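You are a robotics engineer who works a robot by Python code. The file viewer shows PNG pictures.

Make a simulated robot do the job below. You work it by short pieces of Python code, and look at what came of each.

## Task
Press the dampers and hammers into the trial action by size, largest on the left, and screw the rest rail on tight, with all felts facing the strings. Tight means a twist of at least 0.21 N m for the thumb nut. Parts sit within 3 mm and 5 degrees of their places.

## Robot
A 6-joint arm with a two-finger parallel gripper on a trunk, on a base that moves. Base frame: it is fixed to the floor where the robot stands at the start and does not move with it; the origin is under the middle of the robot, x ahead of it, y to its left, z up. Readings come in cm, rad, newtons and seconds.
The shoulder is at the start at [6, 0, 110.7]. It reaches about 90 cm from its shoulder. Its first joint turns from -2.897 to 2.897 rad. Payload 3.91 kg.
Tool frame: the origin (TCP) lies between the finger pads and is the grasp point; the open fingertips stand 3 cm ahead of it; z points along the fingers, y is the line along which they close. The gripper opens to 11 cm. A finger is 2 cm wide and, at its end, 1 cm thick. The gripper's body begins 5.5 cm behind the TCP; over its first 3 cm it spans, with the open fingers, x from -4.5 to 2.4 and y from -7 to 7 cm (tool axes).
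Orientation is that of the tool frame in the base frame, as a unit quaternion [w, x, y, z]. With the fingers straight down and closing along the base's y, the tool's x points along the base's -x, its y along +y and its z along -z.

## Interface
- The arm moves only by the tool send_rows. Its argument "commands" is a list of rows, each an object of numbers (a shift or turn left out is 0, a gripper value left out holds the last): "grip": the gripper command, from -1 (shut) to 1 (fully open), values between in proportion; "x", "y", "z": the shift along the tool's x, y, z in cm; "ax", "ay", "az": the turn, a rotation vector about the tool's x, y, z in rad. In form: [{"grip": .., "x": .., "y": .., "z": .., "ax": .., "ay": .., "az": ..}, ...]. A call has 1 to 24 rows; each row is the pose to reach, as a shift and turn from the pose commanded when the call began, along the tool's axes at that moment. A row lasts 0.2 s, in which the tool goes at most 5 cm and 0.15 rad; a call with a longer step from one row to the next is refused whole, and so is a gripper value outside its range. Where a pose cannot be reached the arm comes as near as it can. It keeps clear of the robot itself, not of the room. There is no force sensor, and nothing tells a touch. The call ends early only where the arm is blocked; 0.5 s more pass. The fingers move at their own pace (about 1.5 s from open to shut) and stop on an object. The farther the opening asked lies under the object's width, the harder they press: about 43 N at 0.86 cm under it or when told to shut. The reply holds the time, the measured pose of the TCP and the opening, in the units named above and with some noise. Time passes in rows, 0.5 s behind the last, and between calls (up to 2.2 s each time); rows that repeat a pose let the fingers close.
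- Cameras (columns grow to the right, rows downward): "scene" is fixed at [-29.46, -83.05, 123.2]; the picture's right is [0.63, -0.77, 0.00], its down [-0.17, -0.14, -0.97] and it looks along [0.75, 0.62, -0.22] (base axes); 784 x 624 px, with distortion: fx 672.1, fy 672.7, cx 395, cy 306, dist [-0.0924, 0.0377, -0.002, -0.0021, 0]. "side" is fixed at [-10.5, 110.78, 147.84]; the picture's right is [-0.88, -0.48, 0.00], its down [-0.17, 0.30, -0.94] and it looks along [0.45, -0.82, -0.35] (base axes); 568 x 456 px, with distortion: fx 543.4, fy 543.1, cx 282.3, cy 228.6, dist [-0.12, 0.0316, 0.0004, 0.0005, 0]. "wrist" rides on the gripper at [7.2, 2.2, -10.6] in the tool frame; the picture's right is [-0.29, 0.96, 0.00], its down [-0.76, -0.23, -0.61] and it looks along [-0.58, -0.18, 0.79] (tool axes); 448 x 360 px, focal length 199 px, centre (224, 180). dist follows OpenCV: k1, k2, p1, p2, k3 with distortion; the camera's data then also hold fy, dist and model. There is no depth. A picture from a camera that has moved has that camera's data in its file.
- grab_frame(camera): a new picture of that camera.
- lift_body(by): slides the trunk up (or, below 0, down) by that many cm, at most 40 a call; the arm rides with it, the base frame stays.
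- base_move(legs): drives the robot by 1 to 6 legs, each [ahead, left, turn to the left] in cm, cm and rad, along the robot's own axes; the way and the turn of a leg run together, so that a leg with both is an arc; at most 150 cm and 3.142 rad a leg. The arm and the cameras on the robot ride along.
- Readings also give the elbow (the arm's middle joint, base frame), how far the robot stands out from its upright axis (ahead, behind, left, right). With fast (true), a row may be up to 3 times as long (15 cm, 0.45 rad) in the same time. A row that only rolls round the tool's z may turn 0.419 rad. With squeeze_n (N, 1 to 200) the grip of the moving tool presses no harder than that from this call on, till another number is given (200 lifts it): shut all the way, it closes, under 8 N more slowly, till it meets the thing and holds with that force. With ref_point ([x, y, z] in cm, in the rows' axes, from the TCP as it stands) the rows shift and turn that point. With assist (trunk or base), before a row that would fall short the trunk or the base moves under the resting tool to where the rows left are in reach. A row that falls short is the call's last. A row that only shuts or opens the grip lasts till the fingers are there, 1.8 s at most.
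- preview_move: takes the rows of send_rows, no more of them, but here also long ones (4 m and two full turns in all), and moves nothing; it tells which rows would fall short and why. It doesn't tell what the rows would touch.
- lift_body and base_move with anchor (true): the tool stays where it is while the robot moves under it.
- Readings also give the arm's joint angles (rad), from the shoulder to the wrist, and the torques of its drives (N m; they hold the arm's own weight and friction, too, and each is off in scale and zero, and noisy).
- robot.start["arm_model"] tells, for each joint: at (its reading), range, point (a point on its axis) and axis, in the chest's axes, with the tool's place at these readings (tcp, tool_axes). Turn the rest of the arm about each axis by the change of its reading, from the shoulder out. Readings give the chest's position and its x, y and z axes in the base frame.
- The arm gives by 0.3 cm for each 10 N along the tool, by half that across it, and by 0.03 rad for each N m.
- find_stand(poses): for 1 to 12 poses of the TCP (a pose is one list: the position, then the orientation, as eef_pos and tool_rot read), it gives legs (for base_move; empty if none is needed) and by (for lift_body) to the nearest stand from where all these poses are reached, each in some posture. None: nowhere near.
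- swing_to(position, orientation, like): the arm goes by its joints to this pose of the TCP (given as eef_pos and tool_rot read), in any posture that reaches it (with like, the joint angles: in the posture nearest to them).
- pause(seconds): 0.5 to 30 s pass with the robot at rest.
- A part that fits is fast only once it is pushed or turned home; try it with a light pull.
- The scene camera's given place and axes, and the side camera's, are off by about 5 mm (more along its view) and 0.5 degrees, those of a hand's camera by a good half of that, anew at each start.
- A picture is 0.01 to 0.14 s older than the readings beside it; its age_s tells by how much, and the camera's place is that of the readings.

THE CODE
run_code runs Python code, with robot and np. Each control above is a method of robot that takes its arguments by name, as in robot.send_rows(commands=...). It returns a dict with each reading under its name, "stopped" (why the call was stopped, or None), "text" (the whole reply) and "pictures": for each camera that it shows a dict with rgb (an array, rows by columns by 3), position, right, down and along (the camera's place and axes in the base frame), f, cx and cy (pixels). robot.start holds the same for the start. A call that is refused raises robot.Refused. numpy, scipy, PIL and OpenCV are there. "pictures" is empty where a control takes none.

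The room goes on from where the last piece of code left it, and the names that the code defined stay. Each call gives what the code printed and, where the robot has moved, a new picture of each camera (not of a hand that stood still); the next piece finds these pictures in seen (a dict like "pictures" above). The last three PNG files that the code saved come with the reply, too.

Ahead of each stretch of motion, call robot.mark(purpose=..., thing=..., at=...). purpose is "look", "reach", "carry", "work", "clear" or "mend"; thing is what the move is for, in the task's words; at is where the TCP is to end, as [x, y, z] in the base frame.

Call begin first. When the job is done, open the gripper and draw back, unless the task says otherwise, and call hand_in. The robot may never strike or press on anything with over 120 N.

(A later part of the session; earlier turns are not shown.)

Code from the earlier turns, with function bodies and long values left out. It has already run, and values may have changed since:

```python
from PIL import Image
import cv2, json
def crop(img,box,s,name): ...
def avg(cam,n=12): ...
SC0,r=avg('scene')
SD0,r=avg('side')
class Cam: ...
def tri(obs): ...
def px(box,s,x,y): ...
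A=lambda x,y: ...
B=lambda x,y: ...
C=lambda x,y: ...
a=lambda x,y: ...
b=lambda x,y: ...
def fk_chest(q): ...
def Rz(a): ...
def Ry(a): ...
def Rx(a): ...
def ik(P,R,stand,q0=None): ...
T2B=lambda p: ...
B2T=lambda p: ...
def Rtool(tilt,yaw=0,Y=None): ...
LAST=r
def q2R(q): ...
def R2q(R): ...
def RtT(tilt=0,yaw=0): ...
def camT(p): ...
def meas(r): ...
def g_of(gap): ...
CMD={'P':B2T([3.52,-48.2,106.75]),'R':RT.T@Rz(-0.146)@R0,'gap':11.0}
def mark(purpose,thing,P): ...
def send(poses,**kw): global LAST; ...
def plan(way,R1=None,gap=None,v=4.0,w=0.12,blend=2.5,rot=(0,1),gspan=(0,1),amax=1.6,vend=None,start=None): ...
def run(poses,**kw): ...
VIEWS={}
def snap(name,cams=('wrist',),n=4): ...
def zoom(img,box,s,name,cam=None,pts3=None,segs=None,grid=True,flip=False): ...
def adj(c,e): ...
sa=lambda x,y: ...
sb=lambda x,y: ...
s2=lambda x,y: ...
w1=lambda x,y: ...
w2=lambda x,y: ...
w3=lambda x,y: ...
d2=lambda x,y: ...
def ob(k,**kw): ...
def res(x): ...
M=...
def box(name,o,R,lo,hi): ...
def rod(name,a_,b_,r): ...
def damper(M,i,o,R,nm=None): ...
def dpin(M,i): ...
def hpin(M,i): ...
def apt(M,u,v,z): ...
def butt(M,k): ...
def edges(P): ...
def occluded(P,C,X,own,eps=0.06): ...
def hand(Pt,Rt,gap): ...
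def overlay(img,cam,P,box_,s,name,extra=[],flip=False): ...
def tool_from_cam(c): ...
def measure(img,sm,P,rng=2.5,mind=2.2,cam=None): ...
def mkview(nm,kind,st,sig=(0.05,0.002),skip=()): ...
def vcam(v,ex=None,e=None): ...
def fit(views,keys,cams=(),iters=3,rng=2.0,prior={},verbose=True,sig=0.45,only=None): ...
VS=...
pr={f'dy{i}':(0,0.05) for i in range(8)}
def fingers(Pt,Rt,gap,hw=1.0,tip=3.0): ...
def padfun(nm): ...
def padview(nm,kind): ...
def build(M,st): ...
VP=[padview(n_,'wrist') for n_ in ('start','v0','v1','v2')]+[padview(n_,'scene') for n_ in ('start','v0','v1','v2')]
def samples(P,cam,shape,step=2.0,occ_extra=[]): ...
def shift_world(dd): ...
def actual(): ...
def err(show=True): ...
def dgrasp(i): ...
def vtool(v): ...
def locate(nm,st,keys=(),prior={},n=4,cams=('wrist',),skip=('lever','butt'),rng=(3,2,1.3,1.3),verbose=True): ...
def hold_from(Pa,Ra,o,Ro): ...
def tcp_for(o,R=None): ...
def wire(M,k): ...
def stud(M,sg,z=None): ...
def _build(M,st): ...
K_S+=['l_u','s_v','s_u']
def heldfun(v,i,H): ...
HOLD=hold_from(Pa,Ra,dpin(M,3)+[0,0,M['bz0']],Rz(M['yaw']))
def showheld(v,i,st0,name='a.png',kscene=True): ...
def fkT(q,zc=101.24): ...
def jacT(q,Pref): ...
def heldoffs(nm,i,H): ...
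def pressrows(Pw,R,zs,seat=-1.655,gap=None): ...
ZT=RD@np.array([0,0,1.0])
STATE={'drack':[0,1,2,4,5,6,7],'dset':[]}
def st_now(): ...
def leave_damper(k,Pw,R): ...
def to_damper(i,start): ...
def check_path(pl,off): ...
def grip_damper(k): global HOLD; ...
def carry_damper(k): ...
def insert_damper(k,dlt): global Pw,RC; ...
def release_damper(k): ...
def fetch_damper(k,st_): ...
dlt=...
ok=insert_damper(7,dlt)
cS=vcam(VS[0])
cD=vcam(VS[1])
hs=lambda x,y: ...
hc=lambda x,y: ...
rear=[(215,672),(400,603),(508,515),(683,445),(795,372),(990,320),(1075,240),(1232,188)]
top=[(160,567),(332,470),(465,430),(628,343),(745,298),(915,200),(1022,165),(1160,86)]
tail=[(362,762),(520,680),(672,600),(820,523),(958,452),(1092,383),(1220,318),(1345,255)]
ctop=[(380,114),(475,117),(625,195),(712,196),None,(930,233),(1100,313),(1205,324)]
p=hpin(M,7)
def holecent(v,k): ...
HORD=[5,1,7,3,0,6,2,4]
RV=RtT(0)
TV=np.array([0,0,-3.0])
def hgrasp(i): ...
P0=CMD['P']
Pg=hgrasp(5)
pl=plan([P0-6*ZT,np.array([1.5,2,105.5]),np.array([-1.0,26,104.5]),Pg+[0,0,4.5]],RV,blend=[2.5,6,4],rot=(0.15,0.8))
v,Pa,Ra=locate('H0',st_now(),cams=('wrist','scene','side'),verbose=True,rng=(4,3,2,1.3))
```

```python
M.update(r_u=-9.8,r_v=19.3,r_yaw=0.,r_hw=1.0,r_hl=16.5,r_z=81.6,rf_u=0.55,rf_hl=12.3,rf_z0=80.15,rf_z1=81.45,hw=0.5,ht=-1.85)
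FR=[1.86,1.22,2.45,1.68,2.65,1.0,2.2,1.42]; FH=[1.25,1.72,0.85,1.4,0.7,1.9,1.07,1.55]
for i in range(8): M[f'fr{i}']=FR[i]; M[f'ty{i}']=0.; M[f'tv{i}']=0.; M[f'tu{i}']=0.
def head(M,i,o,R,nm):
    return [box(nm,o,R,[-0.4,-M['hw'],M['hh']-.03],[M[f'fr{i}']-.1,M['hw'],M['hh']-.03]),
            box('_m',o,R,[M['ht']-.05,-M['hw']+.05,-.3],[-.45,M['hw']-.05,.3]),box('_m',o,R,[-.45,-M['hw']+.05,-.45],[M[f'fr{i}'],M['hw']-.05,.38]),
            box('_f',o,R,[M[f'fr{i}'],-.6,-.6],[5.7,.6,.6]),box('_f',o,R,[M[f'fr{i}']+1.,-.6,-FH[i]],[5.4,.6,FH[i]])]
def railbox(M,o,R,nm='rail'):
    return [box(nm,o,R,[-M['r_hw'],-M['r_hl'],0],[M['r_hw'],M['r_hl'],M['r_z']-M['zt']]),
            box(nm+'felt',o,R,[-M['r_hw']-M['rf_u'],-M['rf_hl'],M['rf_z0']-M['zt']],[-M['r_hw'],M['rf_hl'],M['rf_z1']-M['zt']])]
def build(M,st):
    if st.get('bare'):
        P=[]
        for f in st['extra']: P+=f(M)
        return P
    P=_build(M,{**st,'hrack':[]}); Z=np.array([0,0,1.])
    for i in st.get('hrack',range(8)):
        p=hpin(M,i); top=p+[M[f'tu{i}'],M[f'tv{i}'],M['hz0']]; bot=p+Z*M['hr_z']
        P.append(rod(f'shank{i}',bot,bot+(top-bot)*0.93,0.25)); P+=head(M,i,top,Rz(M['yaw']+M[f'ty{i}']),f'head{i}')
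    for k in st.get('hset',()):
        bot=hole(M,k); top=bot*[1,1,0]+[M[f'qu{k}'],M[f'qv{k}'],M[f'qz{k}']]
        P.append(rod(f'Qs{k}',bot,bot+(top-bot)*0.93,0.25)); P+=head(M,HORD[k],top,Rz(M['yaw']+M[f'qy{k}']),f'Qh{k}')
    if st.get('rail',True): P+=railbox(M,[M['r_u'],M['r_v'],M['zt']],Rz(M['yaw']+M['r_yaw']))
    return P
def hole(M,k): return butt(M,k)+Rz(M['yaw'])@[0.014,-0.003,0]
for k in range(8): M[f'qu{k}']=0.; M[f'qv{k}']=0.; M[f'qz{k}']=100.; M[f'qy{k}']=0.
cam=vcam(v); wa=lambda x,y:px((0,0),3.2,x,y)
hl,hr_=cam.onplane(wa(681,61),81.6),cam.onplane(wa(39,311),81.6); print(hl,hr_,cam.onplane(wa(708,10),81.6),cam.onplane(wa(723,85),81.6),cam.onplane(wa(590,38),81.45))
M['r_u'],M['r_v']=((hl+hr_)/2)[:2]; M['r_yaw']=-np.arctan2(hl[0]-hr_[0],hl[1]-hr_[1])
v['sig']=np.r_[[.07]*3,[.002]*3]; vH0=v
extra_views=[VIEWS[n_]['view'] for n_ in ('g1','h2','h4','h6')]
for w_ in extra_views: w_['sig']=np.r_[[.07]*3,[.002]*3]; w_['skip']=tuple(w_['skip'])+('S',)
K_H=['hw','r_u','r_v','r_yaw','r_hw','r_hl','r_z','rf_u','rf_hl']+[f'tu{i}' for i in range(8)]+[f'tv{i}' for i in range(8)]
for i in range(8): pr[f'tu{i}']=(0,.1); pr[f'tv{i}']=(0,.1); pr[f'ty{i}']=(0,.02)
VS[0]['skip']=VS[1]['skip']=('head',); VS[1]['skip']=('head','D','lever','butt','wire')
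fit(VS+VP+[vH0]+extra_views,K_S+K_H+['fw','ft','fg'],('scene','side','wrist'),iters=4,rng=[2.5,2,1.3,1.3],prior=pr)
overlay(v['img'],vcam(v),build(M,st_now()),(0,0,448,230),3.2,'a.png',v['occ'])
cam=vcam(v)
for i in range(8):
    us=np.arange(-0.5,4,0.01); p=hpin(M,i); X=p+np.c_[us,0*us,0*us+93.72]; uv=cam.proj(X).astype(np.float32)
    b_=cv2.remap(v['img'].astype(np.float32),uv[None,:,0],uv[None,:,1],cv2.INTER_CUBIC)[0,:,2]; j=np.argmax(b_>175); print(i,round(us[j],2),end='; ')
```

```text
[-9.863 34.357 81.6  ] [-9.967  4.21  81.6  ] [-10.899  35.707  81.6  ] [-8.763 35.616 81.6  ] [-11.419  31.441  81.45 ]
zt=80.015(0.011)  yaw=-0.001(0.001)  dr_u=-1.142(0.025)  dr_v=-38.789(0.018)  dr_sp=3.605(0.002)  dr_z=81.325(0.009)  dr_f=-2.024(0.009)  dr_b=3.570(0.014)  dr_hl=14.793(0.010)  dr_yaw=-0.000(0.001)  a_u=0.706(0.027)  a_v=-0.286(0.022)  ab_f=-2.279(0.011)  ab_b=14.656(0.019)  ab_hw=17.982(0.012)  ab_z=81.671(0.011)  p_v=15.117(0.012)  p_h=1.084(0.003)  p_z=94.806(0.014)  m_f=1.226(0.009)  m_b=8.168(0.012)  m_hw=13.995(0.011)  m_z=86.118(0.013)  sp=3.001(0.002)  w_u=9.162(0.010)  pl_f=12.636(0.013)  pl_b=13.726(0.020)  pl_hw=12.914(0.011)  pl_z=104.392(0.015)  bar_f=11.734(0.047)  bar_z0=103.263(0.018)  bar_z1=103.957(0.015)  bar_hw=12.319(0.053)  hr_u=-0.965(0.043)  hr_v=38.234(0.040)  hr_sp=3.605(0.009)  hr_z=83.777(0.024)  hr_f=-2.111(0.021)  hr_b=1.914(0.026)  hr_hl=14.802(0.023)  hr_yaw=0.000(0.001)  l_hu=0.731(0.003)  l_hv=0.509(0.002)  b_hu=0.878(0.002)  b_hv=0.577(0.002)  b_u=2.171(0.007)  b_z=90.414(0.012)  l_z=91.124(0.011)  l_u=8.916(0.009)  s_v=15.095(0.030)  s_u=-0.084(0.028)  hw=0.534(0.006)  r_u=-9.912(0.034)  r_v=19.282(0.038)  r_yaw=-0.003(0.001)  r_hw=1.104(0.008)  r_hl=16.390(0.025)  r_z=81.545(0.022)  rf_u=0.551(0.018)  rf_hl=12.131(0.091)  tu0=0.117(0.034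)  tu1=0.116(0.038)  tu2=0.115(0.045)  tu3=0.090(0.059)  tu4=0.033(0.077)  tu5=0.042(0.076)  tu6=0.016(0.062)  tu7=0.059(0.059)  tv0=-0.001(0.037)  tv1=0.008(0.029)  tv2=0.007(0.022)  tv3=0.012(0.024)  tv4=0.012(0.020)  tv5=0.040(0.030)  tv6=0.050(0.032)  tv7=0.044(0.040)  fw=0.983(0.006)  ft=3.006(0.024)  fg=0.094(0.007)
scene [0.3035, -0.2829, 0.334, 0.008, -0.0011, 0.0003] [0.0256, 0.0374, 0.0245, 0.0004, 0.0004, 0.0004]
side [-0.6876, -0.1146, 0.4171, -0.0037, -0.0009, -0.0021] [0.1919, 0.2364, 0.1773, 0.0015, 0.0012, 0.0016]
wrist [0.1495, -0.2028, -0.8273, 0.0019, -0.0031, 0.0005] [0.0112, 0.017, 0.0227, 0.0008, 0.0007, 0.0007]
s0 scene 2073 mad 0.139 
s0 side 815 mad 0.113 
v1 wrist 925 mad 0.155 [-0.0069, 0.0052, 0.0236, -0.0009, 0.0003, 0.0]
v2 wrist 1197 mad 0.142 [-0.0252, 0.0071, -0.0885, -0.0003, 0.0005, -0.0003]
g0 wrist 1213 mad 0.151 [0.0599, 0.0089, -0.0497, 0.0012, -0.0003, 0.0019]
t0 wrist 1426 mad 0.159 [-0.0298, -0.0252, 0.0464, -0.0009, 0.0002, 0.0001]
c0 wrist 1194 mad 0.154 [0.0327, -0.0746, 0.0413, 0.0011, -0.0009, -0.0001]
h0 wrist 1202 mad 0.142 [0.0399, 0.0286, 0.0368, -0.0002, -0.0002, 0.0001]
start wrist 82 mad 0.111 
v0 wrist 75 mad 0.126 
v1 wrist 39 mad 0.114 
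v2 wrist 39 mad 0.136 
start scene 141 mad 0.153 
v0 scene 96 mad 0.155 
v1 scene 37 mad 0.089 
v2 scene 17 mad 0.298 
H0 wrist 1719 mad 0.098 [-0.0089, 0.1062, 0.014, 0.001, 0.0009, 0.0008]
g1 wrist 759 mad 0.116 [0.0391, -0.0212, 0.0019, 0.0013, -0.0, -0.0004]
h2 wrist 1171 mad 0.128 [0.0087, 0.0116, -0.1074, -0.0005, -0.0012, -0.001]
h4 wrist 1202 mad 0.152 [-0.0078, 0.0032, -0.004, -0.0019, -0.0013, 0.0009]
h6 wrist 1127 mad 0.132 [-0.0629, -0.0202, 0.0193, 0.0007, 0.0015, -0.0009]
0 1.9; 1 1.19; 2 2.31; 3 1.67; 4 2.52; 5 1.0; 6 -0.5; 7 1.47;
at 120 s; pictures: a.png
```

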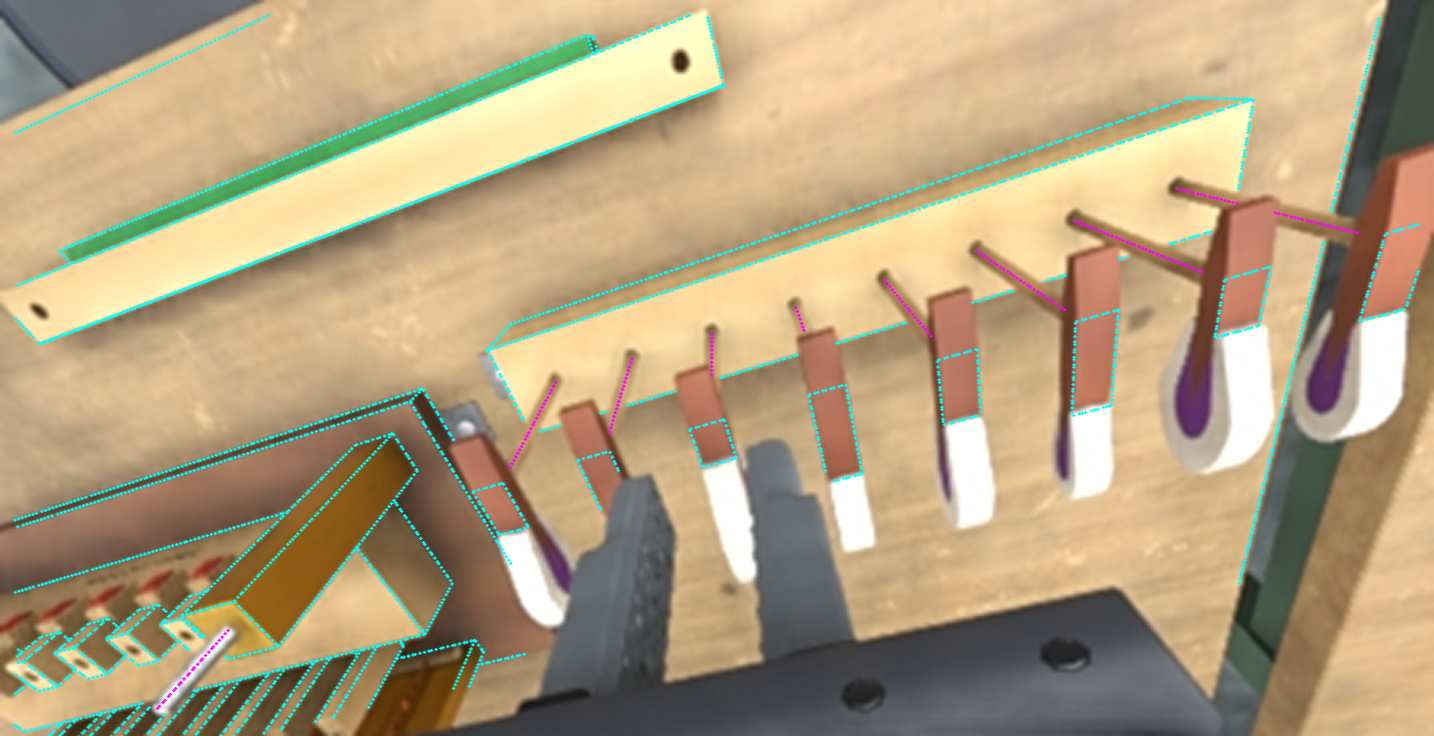

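```python
def head(M,i,o,R,nm):
    return [box(nm,o,R,[-0.6,sg*M['hw'],M['hh']-.03],[M[f'fr{i}']-.25,sg*M['hw'],M['hh']-.03]) for sg in (1,-1)]+[
            box('_m',o,R,[M['ht']-.05,-M['hw']+.05,-.3],[-.45,M['hw']-.05,.3]),box('_m',o,R,[-.45,-M['hw']+.12,-.45],[M[f'fr{i}'],M['hw']-.12,.2]),
            box('_f',o,R,[M[f'fr{i}'],-.6,-.6],[5.7,.6,.6]),box('_f',o,R,[M[f'fr{i}']+1.,-.6,-FH[i]],[5.4,.6,FH[i]])]
for i,x in enumerate([1.88,1.2,2.31,1.66,2.53,1.0,2.1,1.44]): M[f'fr{i}']=x
for i in range(8): pr[f'tu{i}']=(0,.05); pr[f'tv{i}']=(0,.05)
fit(VS+VP+[vH0]+extra_views,K_S+K_H+['fw','ft','fg'],('scene','side','wrist'),iters=2,rng=1.3,prior=pr,verbose=False)
print({k:round(M[k],3) for k in ['hr_u','hr_v','hr_sp','hr_z','hr_yaw','yaw','hw']+K_H[9:]})
for i in range(8): M[f'tu{i}']=0.; M[f'tv{i}']=0.
Pg=hgrasp(5)+[0,0,-0.1]
r=run(plan([Pg],RV,v=2.0,amax=1.0,vend=(1.2,0.8)))
def grip_hammer(k):
    global HOLD
    i=HORD[k]
    v,Pa,Ra=locate(f'G{k}',st_now()); dP=hgrasp(i)-Pa; print('to centre',dP)
    assert np.abs(dP).max()<0.45
    dP[2]=0; dP[0]=0
    rows=[(CMD['P']+dP,CMD['R'],None)] if abs(dP[1])>0.04 else []
    P1=rows[0][0] if rows else CMD['P']
    r=send(rows+[(P1,CMD['R'],0.0)])
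    v,Pa,Ra=locate(f'C{k}',st_now(),skip=(f'head{i}',f'shank{i}'),cams=('wrist','side'))
    HOLD=hold_from(Pa,Ra,hpin(M,i)+[0,0,M['hz0']],Rz(M['yaw'])); print('hold',HOLD[0])
    return v
v=grip_hammer(0)
overlay(v['img'],vcam(v),build(M,st_now()),(130,40,330,220),6,'a.png',v['occ']); zoom(VIEWS['C0']['side'],(165,230,250,340),9,'b.png');
```

```text
{'hr_u': np.float64(-0.949), 'hr_v': np.float64(38.231), 'hr_sp': np.float64(3.601), 'hr_z': np.float64(83.778), 'hr_yaw': np.float64(0.0), 'yaw': np.float64(-0.001), 'hw': np.float64(0.564), 'tu0': np.float64(0.046), 'tu1': np.float64(0.05), 'tu2': np.float64(0.035), 'tu3': np.float64(0.027), 'tu4': np.float64(0.007), 'tu5': np.float64(0.011), 'tu6': np.float64(0.0), 'tu7': np.float64(0.014), 'tv0': np.float64(-0.012), 'tv1': np.float64(-0.01), 'tv2': np.float64(-0.013), 'tv3': np.float64(0.012), 'tv4': np.float64(0.012), 'tv5': np.float64(-0.002), 'tv6': np.float64(0.017), 'tv7': np.float64(0.002)}
t 121.2 n 5 cmd [-1.075 32.829 95.37 ] meas-cmd [-0.031  0.058  0.04 ] rot [-0.002  0.002 -0.005] gap 2.25 
   act-cmd [0.099 0.05  0.038] rot [-0.0031, 0.0015, -0.0026]
to centre [-0.099 -0.05   0.062]
t 121.8 n 2 cmd [-1.075 32.779 95.37 ] meas-cmd [-0.064  0.123  0.08 ] rot [-0.002  0.002 -0.005] gap 0.99 
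   act-cmd [0.071 0.123 0.079] rot [-0.0044, 0.0016, -0.0027]
hold [-0.053 -0.064  2.18 ]
at 122 s; pictures: scene, wrist, side, a.png, b.png
```

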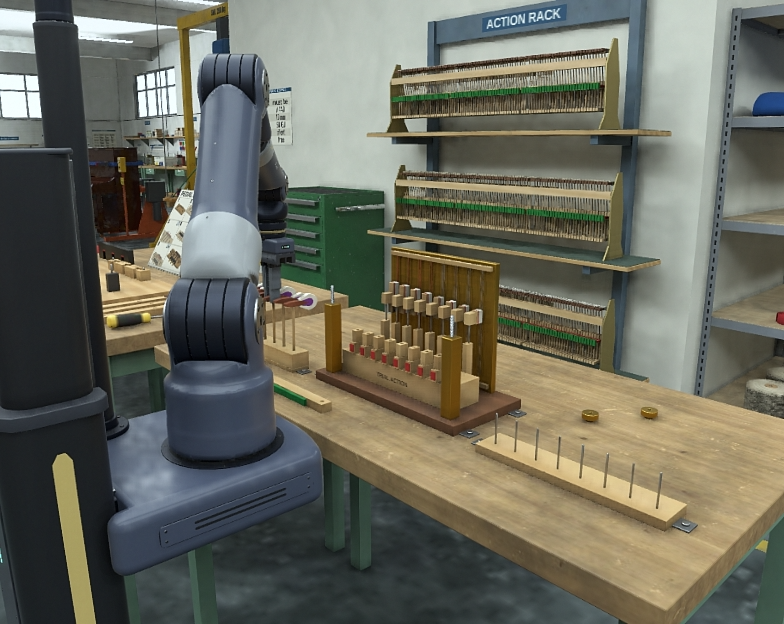

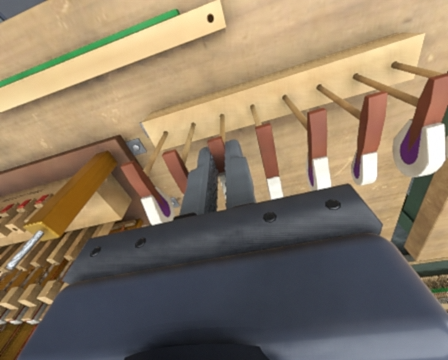

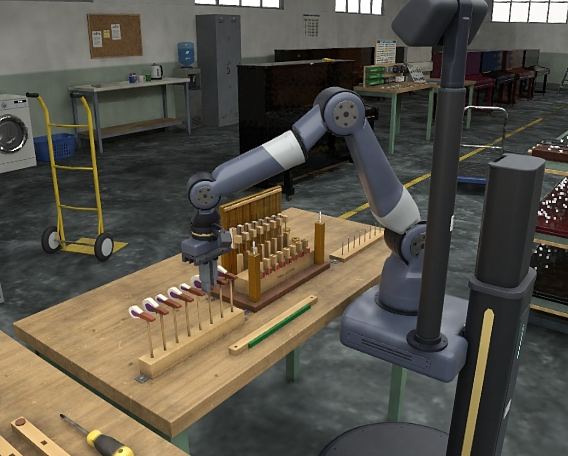

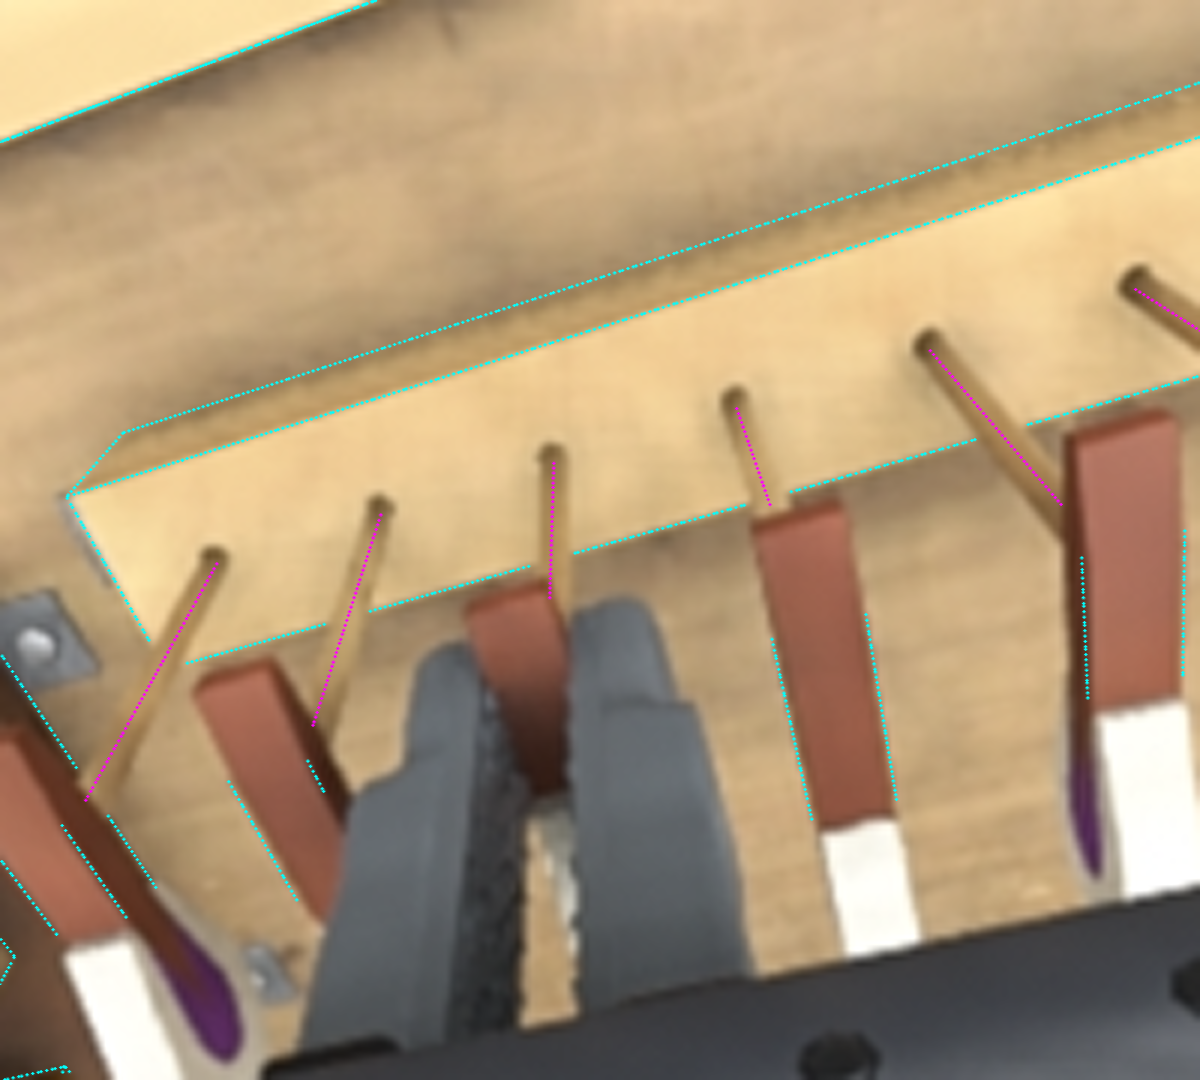

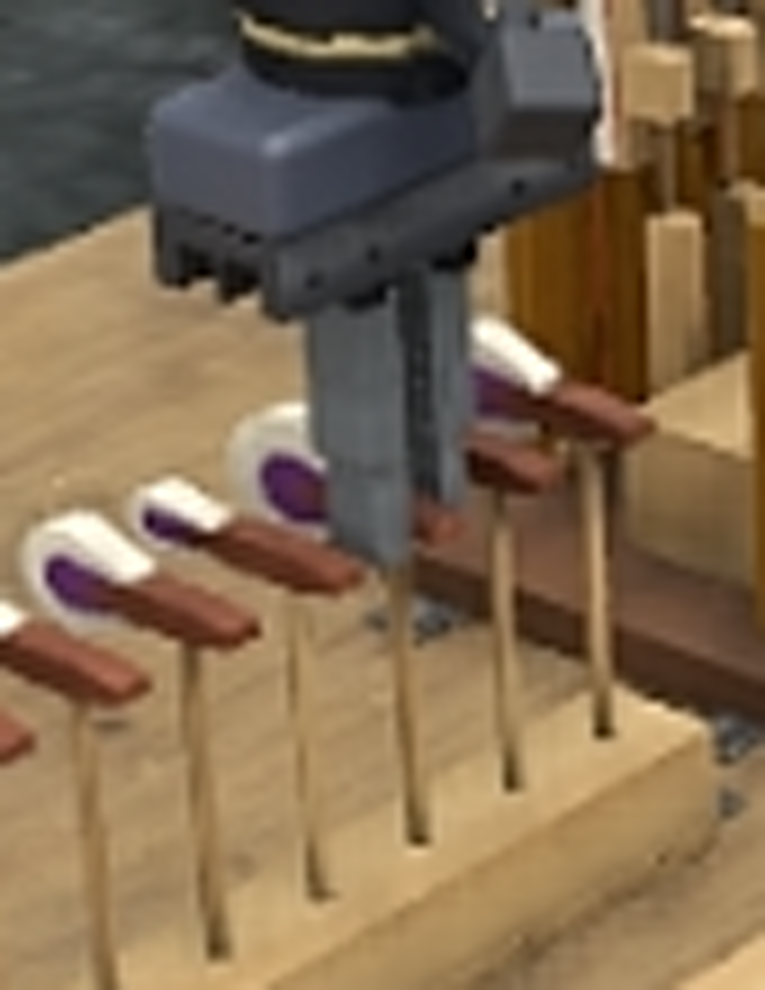

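```python
HOLD[0][1]=0.02
def hoff(): return -RV@HOLD[0]
off=hoff(); p0=CMD['P']; Hk=hole(M,0); zc=104.6
way=[p0+[0,0,6.0],np.array([-4.9,p0[1]-2.0,101.0])+off,np.array([-4.0,Hk[1]+1.2,zc])+off,np.array([Hk[0],Hk[1],zc])+off]
pl=plan(way,RV,blend=[2.0,3,3.5],vend=(1.5,0.9)); check_path(pl,-off)
mark('carry','largest hammer',np.array([Hk[0],Hk[1],100])+off)
r=run(pl); STATE['hrack'].remove(5)
v,Pa,Ra=locate('O0',st_now(),cams=('wrist','scene','side'),verbose=True)
def heldham(v,i,L):
    def f(M):
        Pa,Ra=vtool(v); o=Pa+Ra@HOLD[0]; R=Ra@HOLD[1]; tip=o+R@[0,0,-L]+[M['hx'],M['hy'],0]
        return [rod('Tshank',tip,tip+(o-tip)*0.92,0.25)]+head(M,i,o,R,'Thead')
    return f
st={**st_now(),'extra':[heldham(v,5,11.5)]}
overlay(v['img'],vcam(v),build(M,st),(100,20,340,220),5,'a.png',v['occ']); zoom(v['img'],(190,70,260,160),12,'b.png')
Image.fromarray(np.hstack([overlay(VIEWS['O0']['scene'],vcam(VS[0]),build(M,st),(335,235,405,350),9,None),zoom(VIEWS['O0']['scene'],(335,235,405,350),9,None)])).save('c.png')
```

```text
[[ -1.02  32.8   94.14]
 [ -1.02  32.8   96.57]
 [ -1.37  32.62  98.77]
 [ -2.87  31.84 100.05]
 [ -4.38  30.28 100.91]
 [ -4.76  27.68 101.58]
 [ -4.58  24.   102.26]
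 [ -4.41  20.19 102.97]
 [ -4.23  16.39 103.67]
 [ -3.94  13.53 104.2 ]
 [ -2.77  11.75 104.5 ]
 [ -0.58  10.82 104.6 ]
 [  1.31  10.49 104.6 ]
 [  2.2   10.33 104.6 ]
 [  2.9   10.21 104.6 ]]
t 125.4 n 15 cmd [  2.852  10.19  106.78 ] meas-cmd [ 0.167 -0.025  0.28 ] rot [ 0.002  0.    -0.003] gap 0.98 

O0 wrist 933 mad 0.201 [0.064, 0.0911, 0.0051, 0.0001, -0.0003, -0.0005]
   act-cmd [ 0.185 -0.018  0.155] rot [-0.0, 0.0009, -0.0011]
at 125 s; pictures: scene, wrist, side, a.png, b.png, c.png
```

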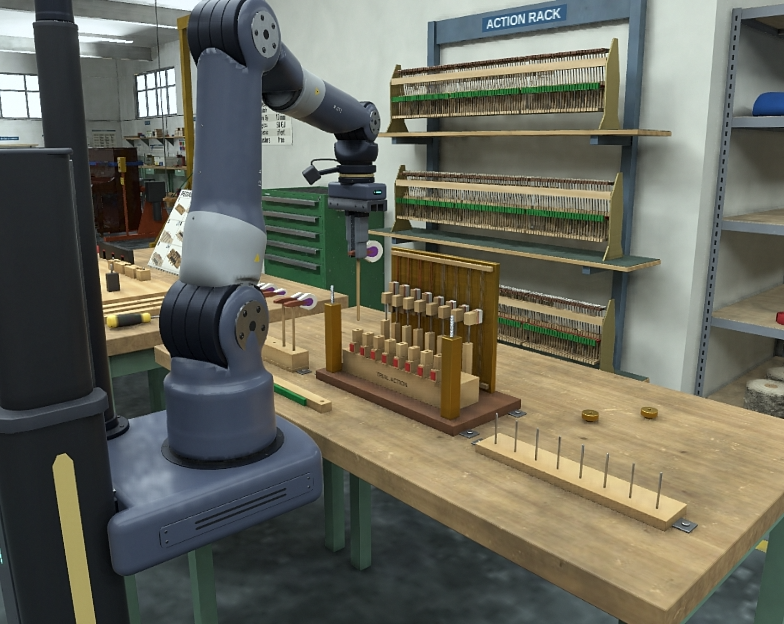

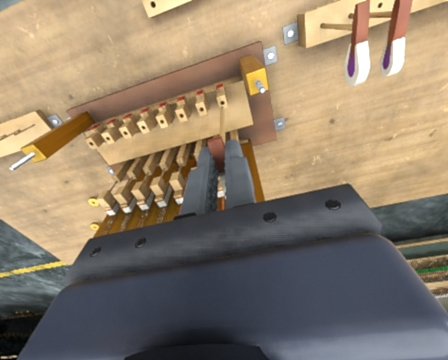

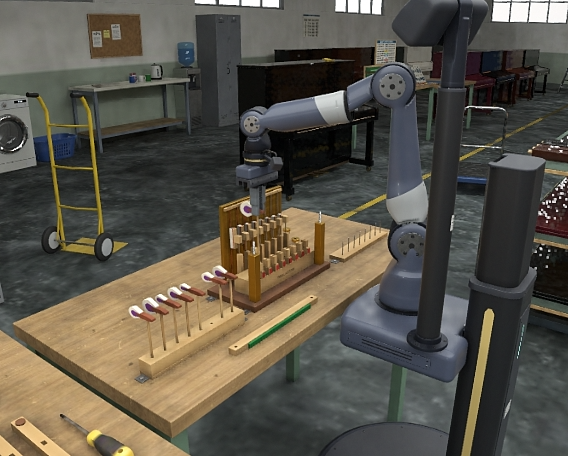

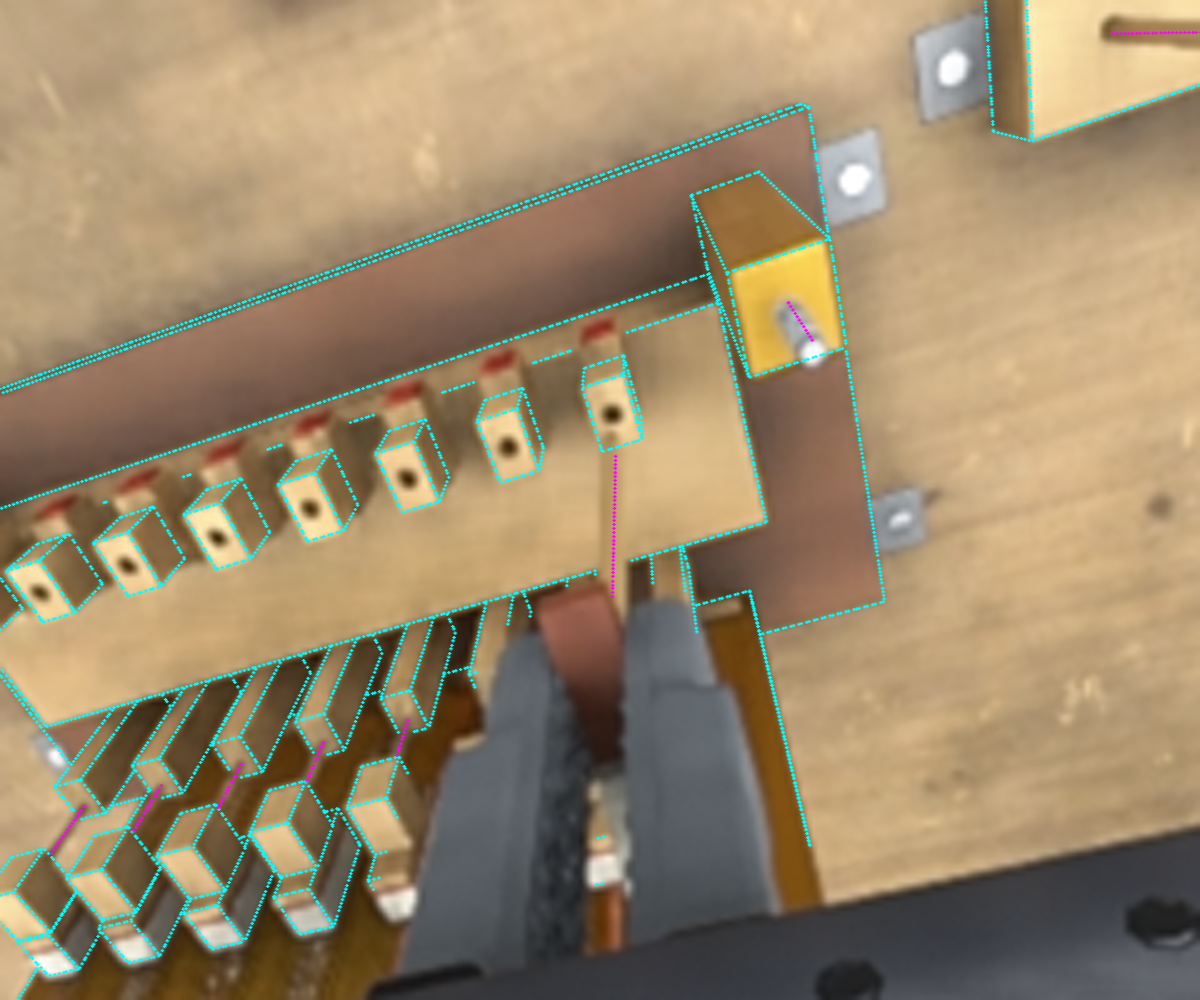

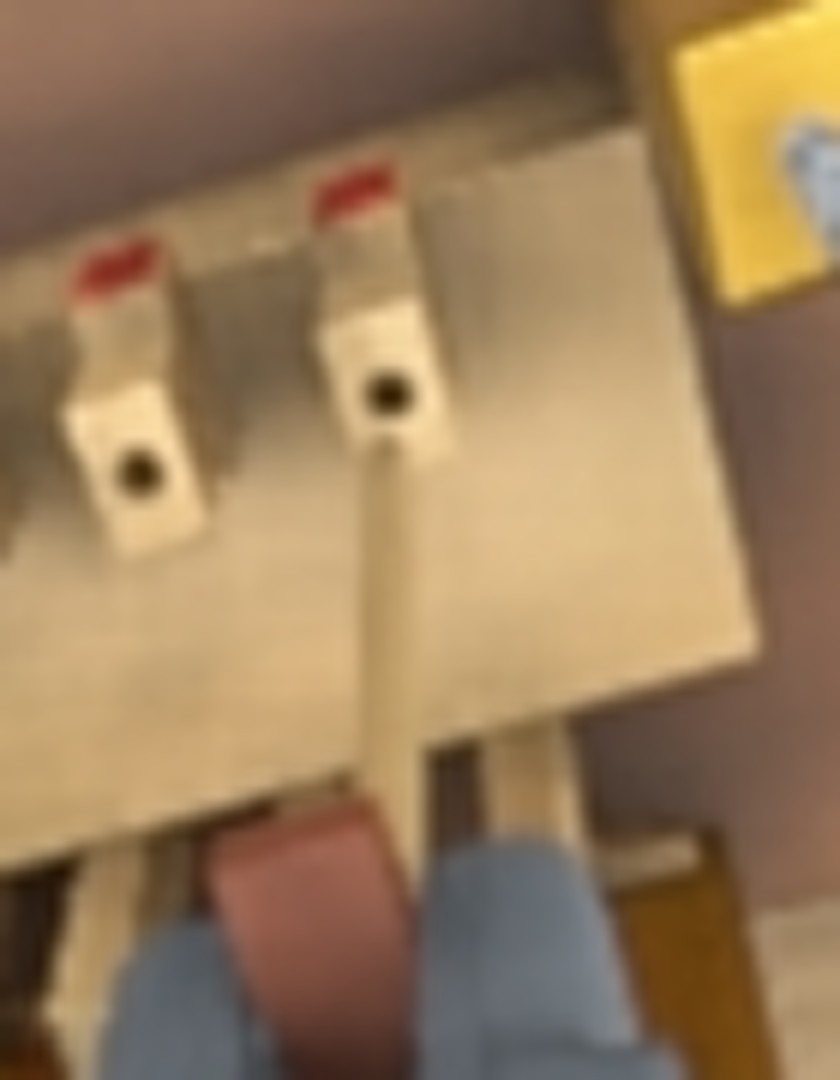

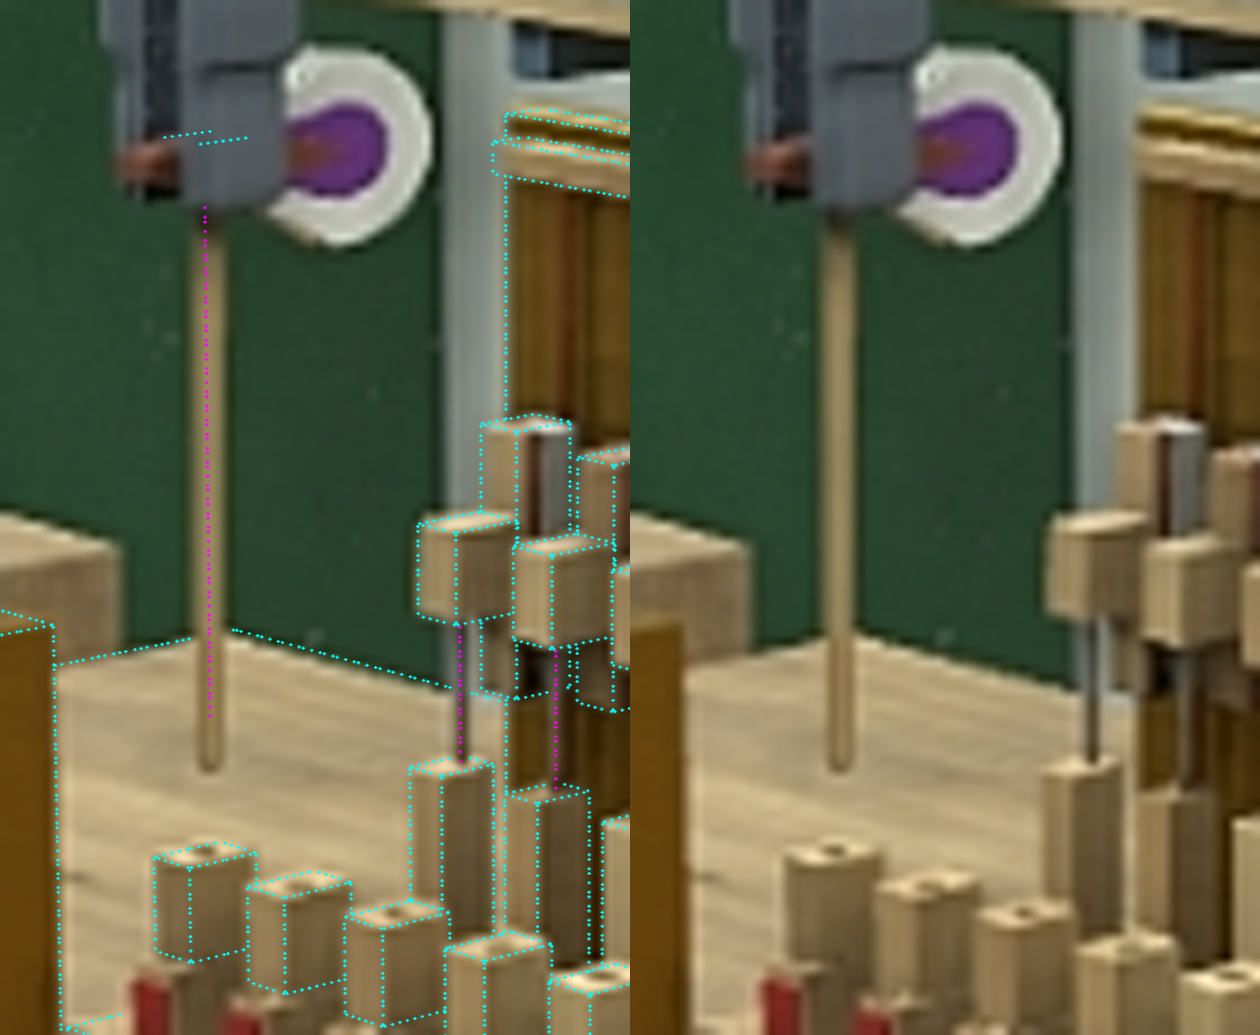

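```python
from scipy.ndimage import gaussian_filter1d as gf1
HL=12.47
def rodprof(img,cam,a_,b_,r=0.25,nseg=4,rng=2.5):
    """sideways offset (px) of a rod's centre line, in pieces along it"""
    out=[]; f=img.astype(np.float32)
    for j in range(nseg):
        t=np.linspace(j/nseg,(j+1)/nseg,16); X=a_+t[:,None]*(b_-a_); uv=cam.proj(X); tg=uv[-1]-uv[0]; tg/=np.linalg.norm(tg); n=np.array([-tg[1],tg[0]])
        ss=np.arange(-8,8.01,0.1); xy=(uv[:,None]+ss[None,:,None]*n).astype(np.float32)
        pr_=cv2.remap(f,xy[...,0],xy[...,1],cv2.INTER_CUBIC)
        g=np.linalg.norm(gf1(pr_,4,axis=1,order=1),axis=2)*10; g=np.median(g,0)
        Xm=X.mean(0); e=np.cross(b_-a_,Xm-cam.C); e/=np.linalg.norm(e); hw=max(1.0,abs((cam.proj(Xm+r*e)-cam.proj(Xm))@n))
        y=np.sqrt(np.interp(ss-hw,ss,g)*np.interp(ss+hw,ss,g)); y[np.abs(ss)>rng]=0; k=np.argmax(y)
        out.append((Xm,n,ss[k],y[k],cam.proj(Xm)))
    return out
def tipfit(nm,show=True,ntip=None):
    d=VIEWS[nm]; v=d['view']; Pa,Ra=vtool(v); o=Pa+Ra@HOLD[0]; R=Ra@HOLD[1]; ax=R@[0,0,-1.]; tip=o+ax*HL; rows=[]
    for kind,cam,s0,s1,n,sg in (('wrist',vcam(v),5.2,HL-.5,3,.25),('scene',vcam(VS[0]),1.5,HL-.3,6,.25),('side',vcam(VS[1]),2,HL-.5,3,.4)):
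        if kind not in d: continue
        res_=rodprof(d[kind],cam,o+ax*s0,o+ax*s1,nseg=n)
        if show: print('   ',kind,[(round(x[2],2),int(x[3])) for x in res_])
        for Xm,nn,off_,stg,uv in res_:
            if stg<4: continue
            G=np.array([(cam.proj(Xm+1e-3*np.eye(3)[a_])-uv)@nn/1e-3 for a_ in (0,1)]); f=((Xm-o)@ax)/HL
            rows.append((np.r_[G*f,G*(1-f)],off_,sg*max(1,np.sqrt(20/stg))))
    A_=np.array([x[0] for x in rows]); b_=np.array([x[1] for x in rows]); s_=np.array([x[2] for x in rows]); w=np.ones(len(b_)); Pp=np.diag(1/np.array([.15,.15,.04,.03])**2)
    for it in range(15):
        W=w/s_**2; H=(A_*W[:,None]).T@A_+Pp; x=np.linalg.solve(H,(A_*W[:,None]).T@b_); w=1/(1+((b_-A_@x)/s_/1.3)**2)**2
    if show: print('   tip shift',x[:2],'head shift',x[2:],'sd',np.sqrt(np.diag(np.linalg.inv(H)))[:2])
    tip=tip+[x[0],x[1],0]; o=o+[x[2],x[3],0]; d['tip']=tip; d['head']=o
    return tip,o
def showtip(nm,k,name='a.png'):
    d=VIEWS[nm]; tip,o=d['tip'],d['head']; ims=[]; ang=np.linspace(0,2*np.pi,12,endpoint=False); ring=np.c_[np.cos(ang),np.sin(ang),0*ang]*0.25
    for kind,cam in (('wrist',vcam(d['view'])),('scene',vcam(VS[0]))):
        c=cam.proj(tip).astype(int); bx=(c[0]-12,c[1]-(15 if kind=='wrist' else 34),c[0]+13,c[1]+(35 if kind=='wrist' else 16))
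        ims+=[zoom(d[kind],bx,14,None,cam,list(tip+ring)+list(np.linspace(tip,o,25))+[hole(M,k)]),zoom(d[kind],bx,14,None)]
    Image.fromarray(np.hstack(ims)).save(name)
tip,o=tipfit('O0'); print('tip-hole',tip-hole(M,0),'lean',(o-tip)[:2]/HL); showtip('O0',0)
```

```text
wrist [(np.float64(-0.9), 13), (np.float64(-0.8), 26), (np.float64(-1.2), 24)]
    scene [(np.float64(-0.4), 51), (np.float64(-0.3), 76), (np.float64(-0.2), 73), (np.float64(-0.1), 75), (np.float64(-0.0), 74), (np.float64(-0.1), 61)]
    side [(np.float64(0.4), 53), (np.float64(-1.7), 54), (np.float64(-2.4), 101)]
   tip shift [-0.077 -0.132] head shift [ 0.017 -0.009] sd [0.04  0.028]
tip-hole [ 0.114 -0.096  1.871] lean [0.007 0.005]
at 125 s; pictures: a.png
```

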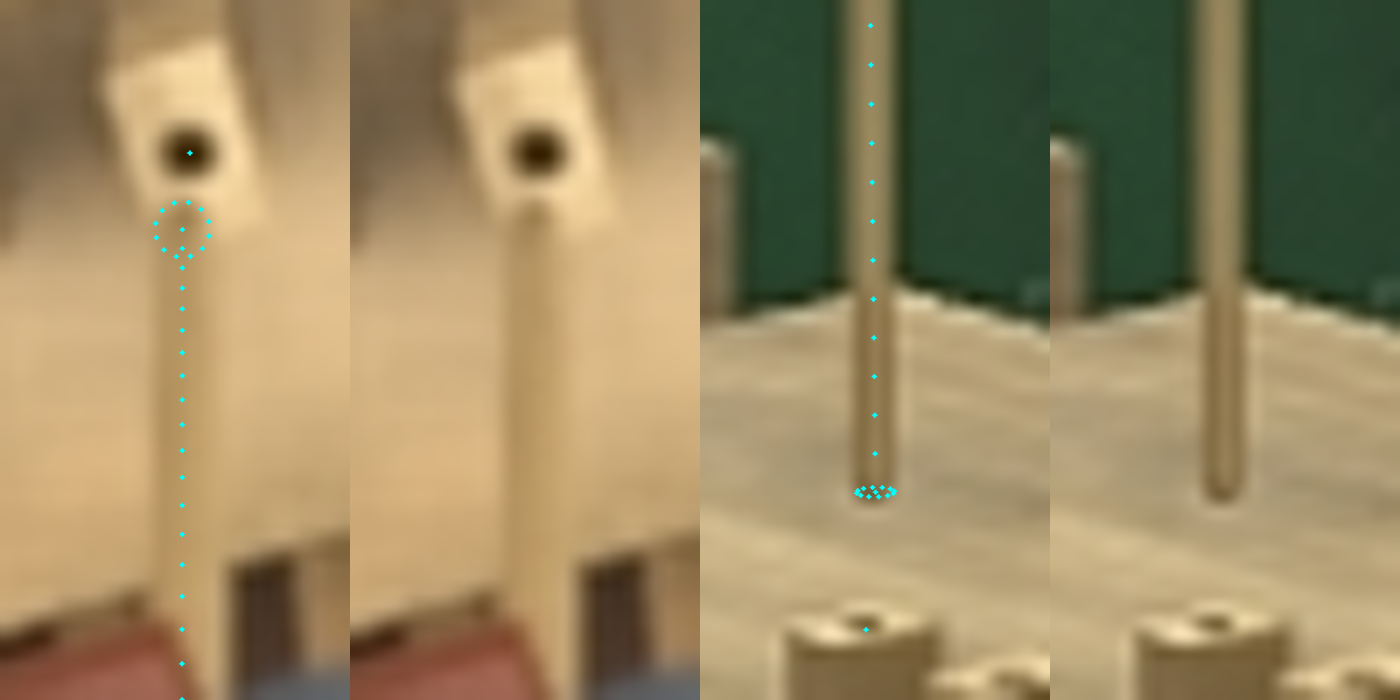

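```python
Pa,Ra=vtool(v); TIPH=Ra.T@(tip-Pa); e=VIEWS['O0']['err'][0]
Pw=CMD['P']-(tip-hole(M,0))+0.4*(e-[0.05,0.03,0.1])*[1,1,0]; RC=CMD['R']
r=send([(Pw+[0,0,z],RC,None) for z in (1.5,0.85,0.4)])
v,Pa,Ra=locate('O0b',st_now(),cams=('wrist','scene','side'))
print('by hand pose',Pa+Ra@TIPH-hole(M,0))
tip,o=tipfit('O0b'); print('tip-hole',tip-hole(M,0),'lean',(o-tip)[:2]/HL); showtip('O0b',0)
```

```text
t 126.2 n 3 cmd [  2.792  10.266 105.309] meas-cmd [0.173 0.062 0.101] rot [ 0.    -0.    -0.003] gap 0.98 
   act-cmd [0.186 0.045 0.099] rot [-0.0009, 0.002, -0.0015]
by hand pose [0.04  0.032 0.344]
    wrist [(np.float64(-0.4), 26), (np.float64(-0.6), 40), (np.float64(-0.7), 30)]
    scene [(np.float64(-0.1), 55), (np.float64(-0.1), 71), (np.float64(-0.0), 69), (np.float64(0.1), 67), (np.float64(-0.1), 71), (np.float64(-0.1), 55)]
    side [(np.float64(-1.6), 48), (np.float64(0.2), 78), (np.float64(-2.4), 66)]
   tip shift [-0.045 -0.081] head shift [ 0.005 -0.   ] sd [0.039 0.025]
tip-hole [0.072 0.083 0.344] lean [0.004 0.003]
at 126 s; pictures: scene, wrist, side, a.png
```

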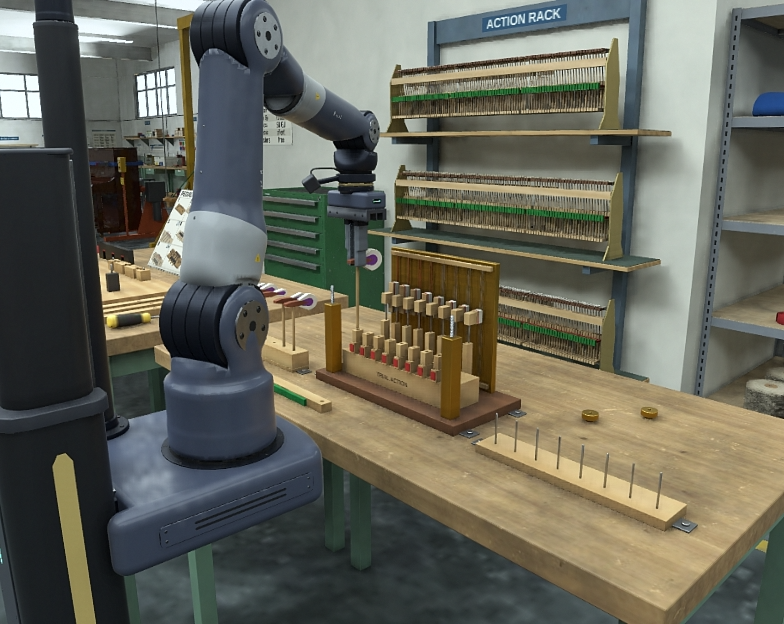

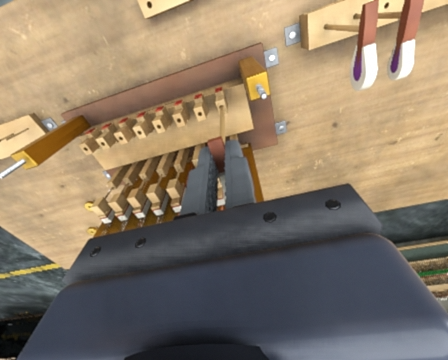

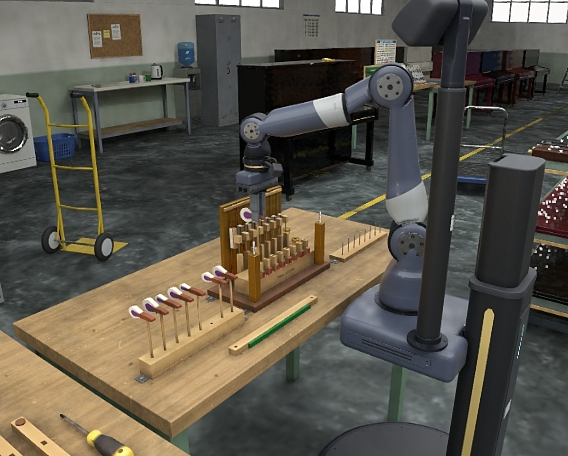

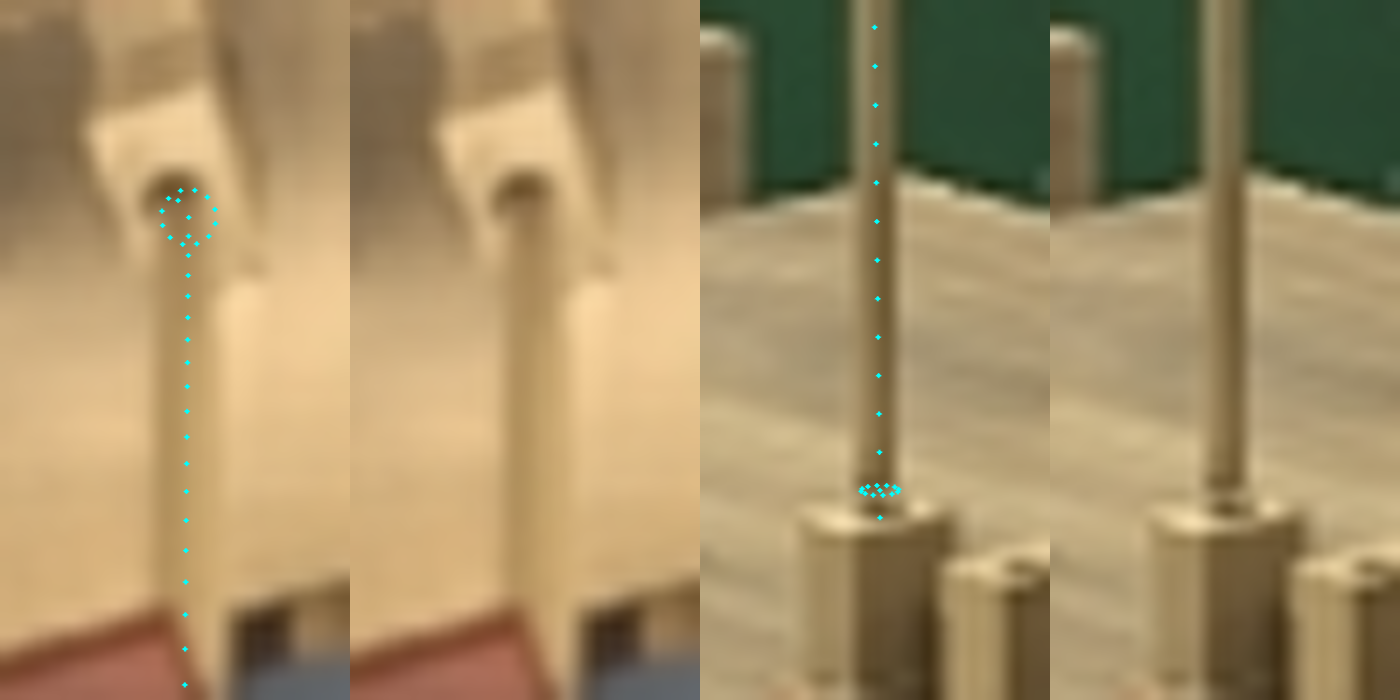

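```python
Pa,Ra=vtool(v); tip=0.5*(tip+Pa+Ra@TIPH); TIPH=Ra.T@(tip-Pa)
Pw=CMD['P']-(tip-hole(M,0))
mark('work','largest hammer',Pw+[0,0,-2.0])
r=send([(Pw+[0,0,z],RC,None) for z in (0.25,0.0,-0.35,-0.7)])
v,Pa,Ra=locate('I0',st_now(),cams=('wrist','scene','side'))
print('by hand pose',Pa+Ra@TIPH-hole(M,0),LAST['joint torques'])
tip,o=tipfit('I0'); print('tip-hole',tip-hole(M,0),'lean',(o-tip)[:2]/HL); showtip('I0',0)
```

```text
t 127.3 n 4 cmd [  2.736  10.209 104.265] meas-cmd [-0.028 -0.06   0.185] rot [ 0.004 -0.004 -0.003] gap 0.98 
   act-cmd [ 0.109 -0.062  0.157] rot [0.0035, -0.005, -0.0012]
by hand pose [ 0.025 -0.042 -0.642] [0.65, -15.9, -0.68, -10.12, -0.02, 0.84, 0.11]
    wrist [(np.float64(-0.7), 18), (np.float64(-0.7), 30), (np.float64(-0.7), 34)]
    scene [(np.float64(-0.3), 59), (np.float64(-0.2), 74), (np.float64(-0.1), 73), (np.float64(-0.0), 51), (np.float64(0.1), 42), (np.float64(0.3), 68)]
    side [(np.float64(0.3), 45), (np.float64(-0.0), 89), (np.float64(-2.1), 58)]
   tip shift [-0.084 -0.08 ] head shift [ 0.019 -0.014] sd [0.043 0.026]
tip-hole [ 0.002 -0.015 -0.641] lean [ 0.002 -0.003]
at 127 s; pictures: scene, wrist, side, a.png
```

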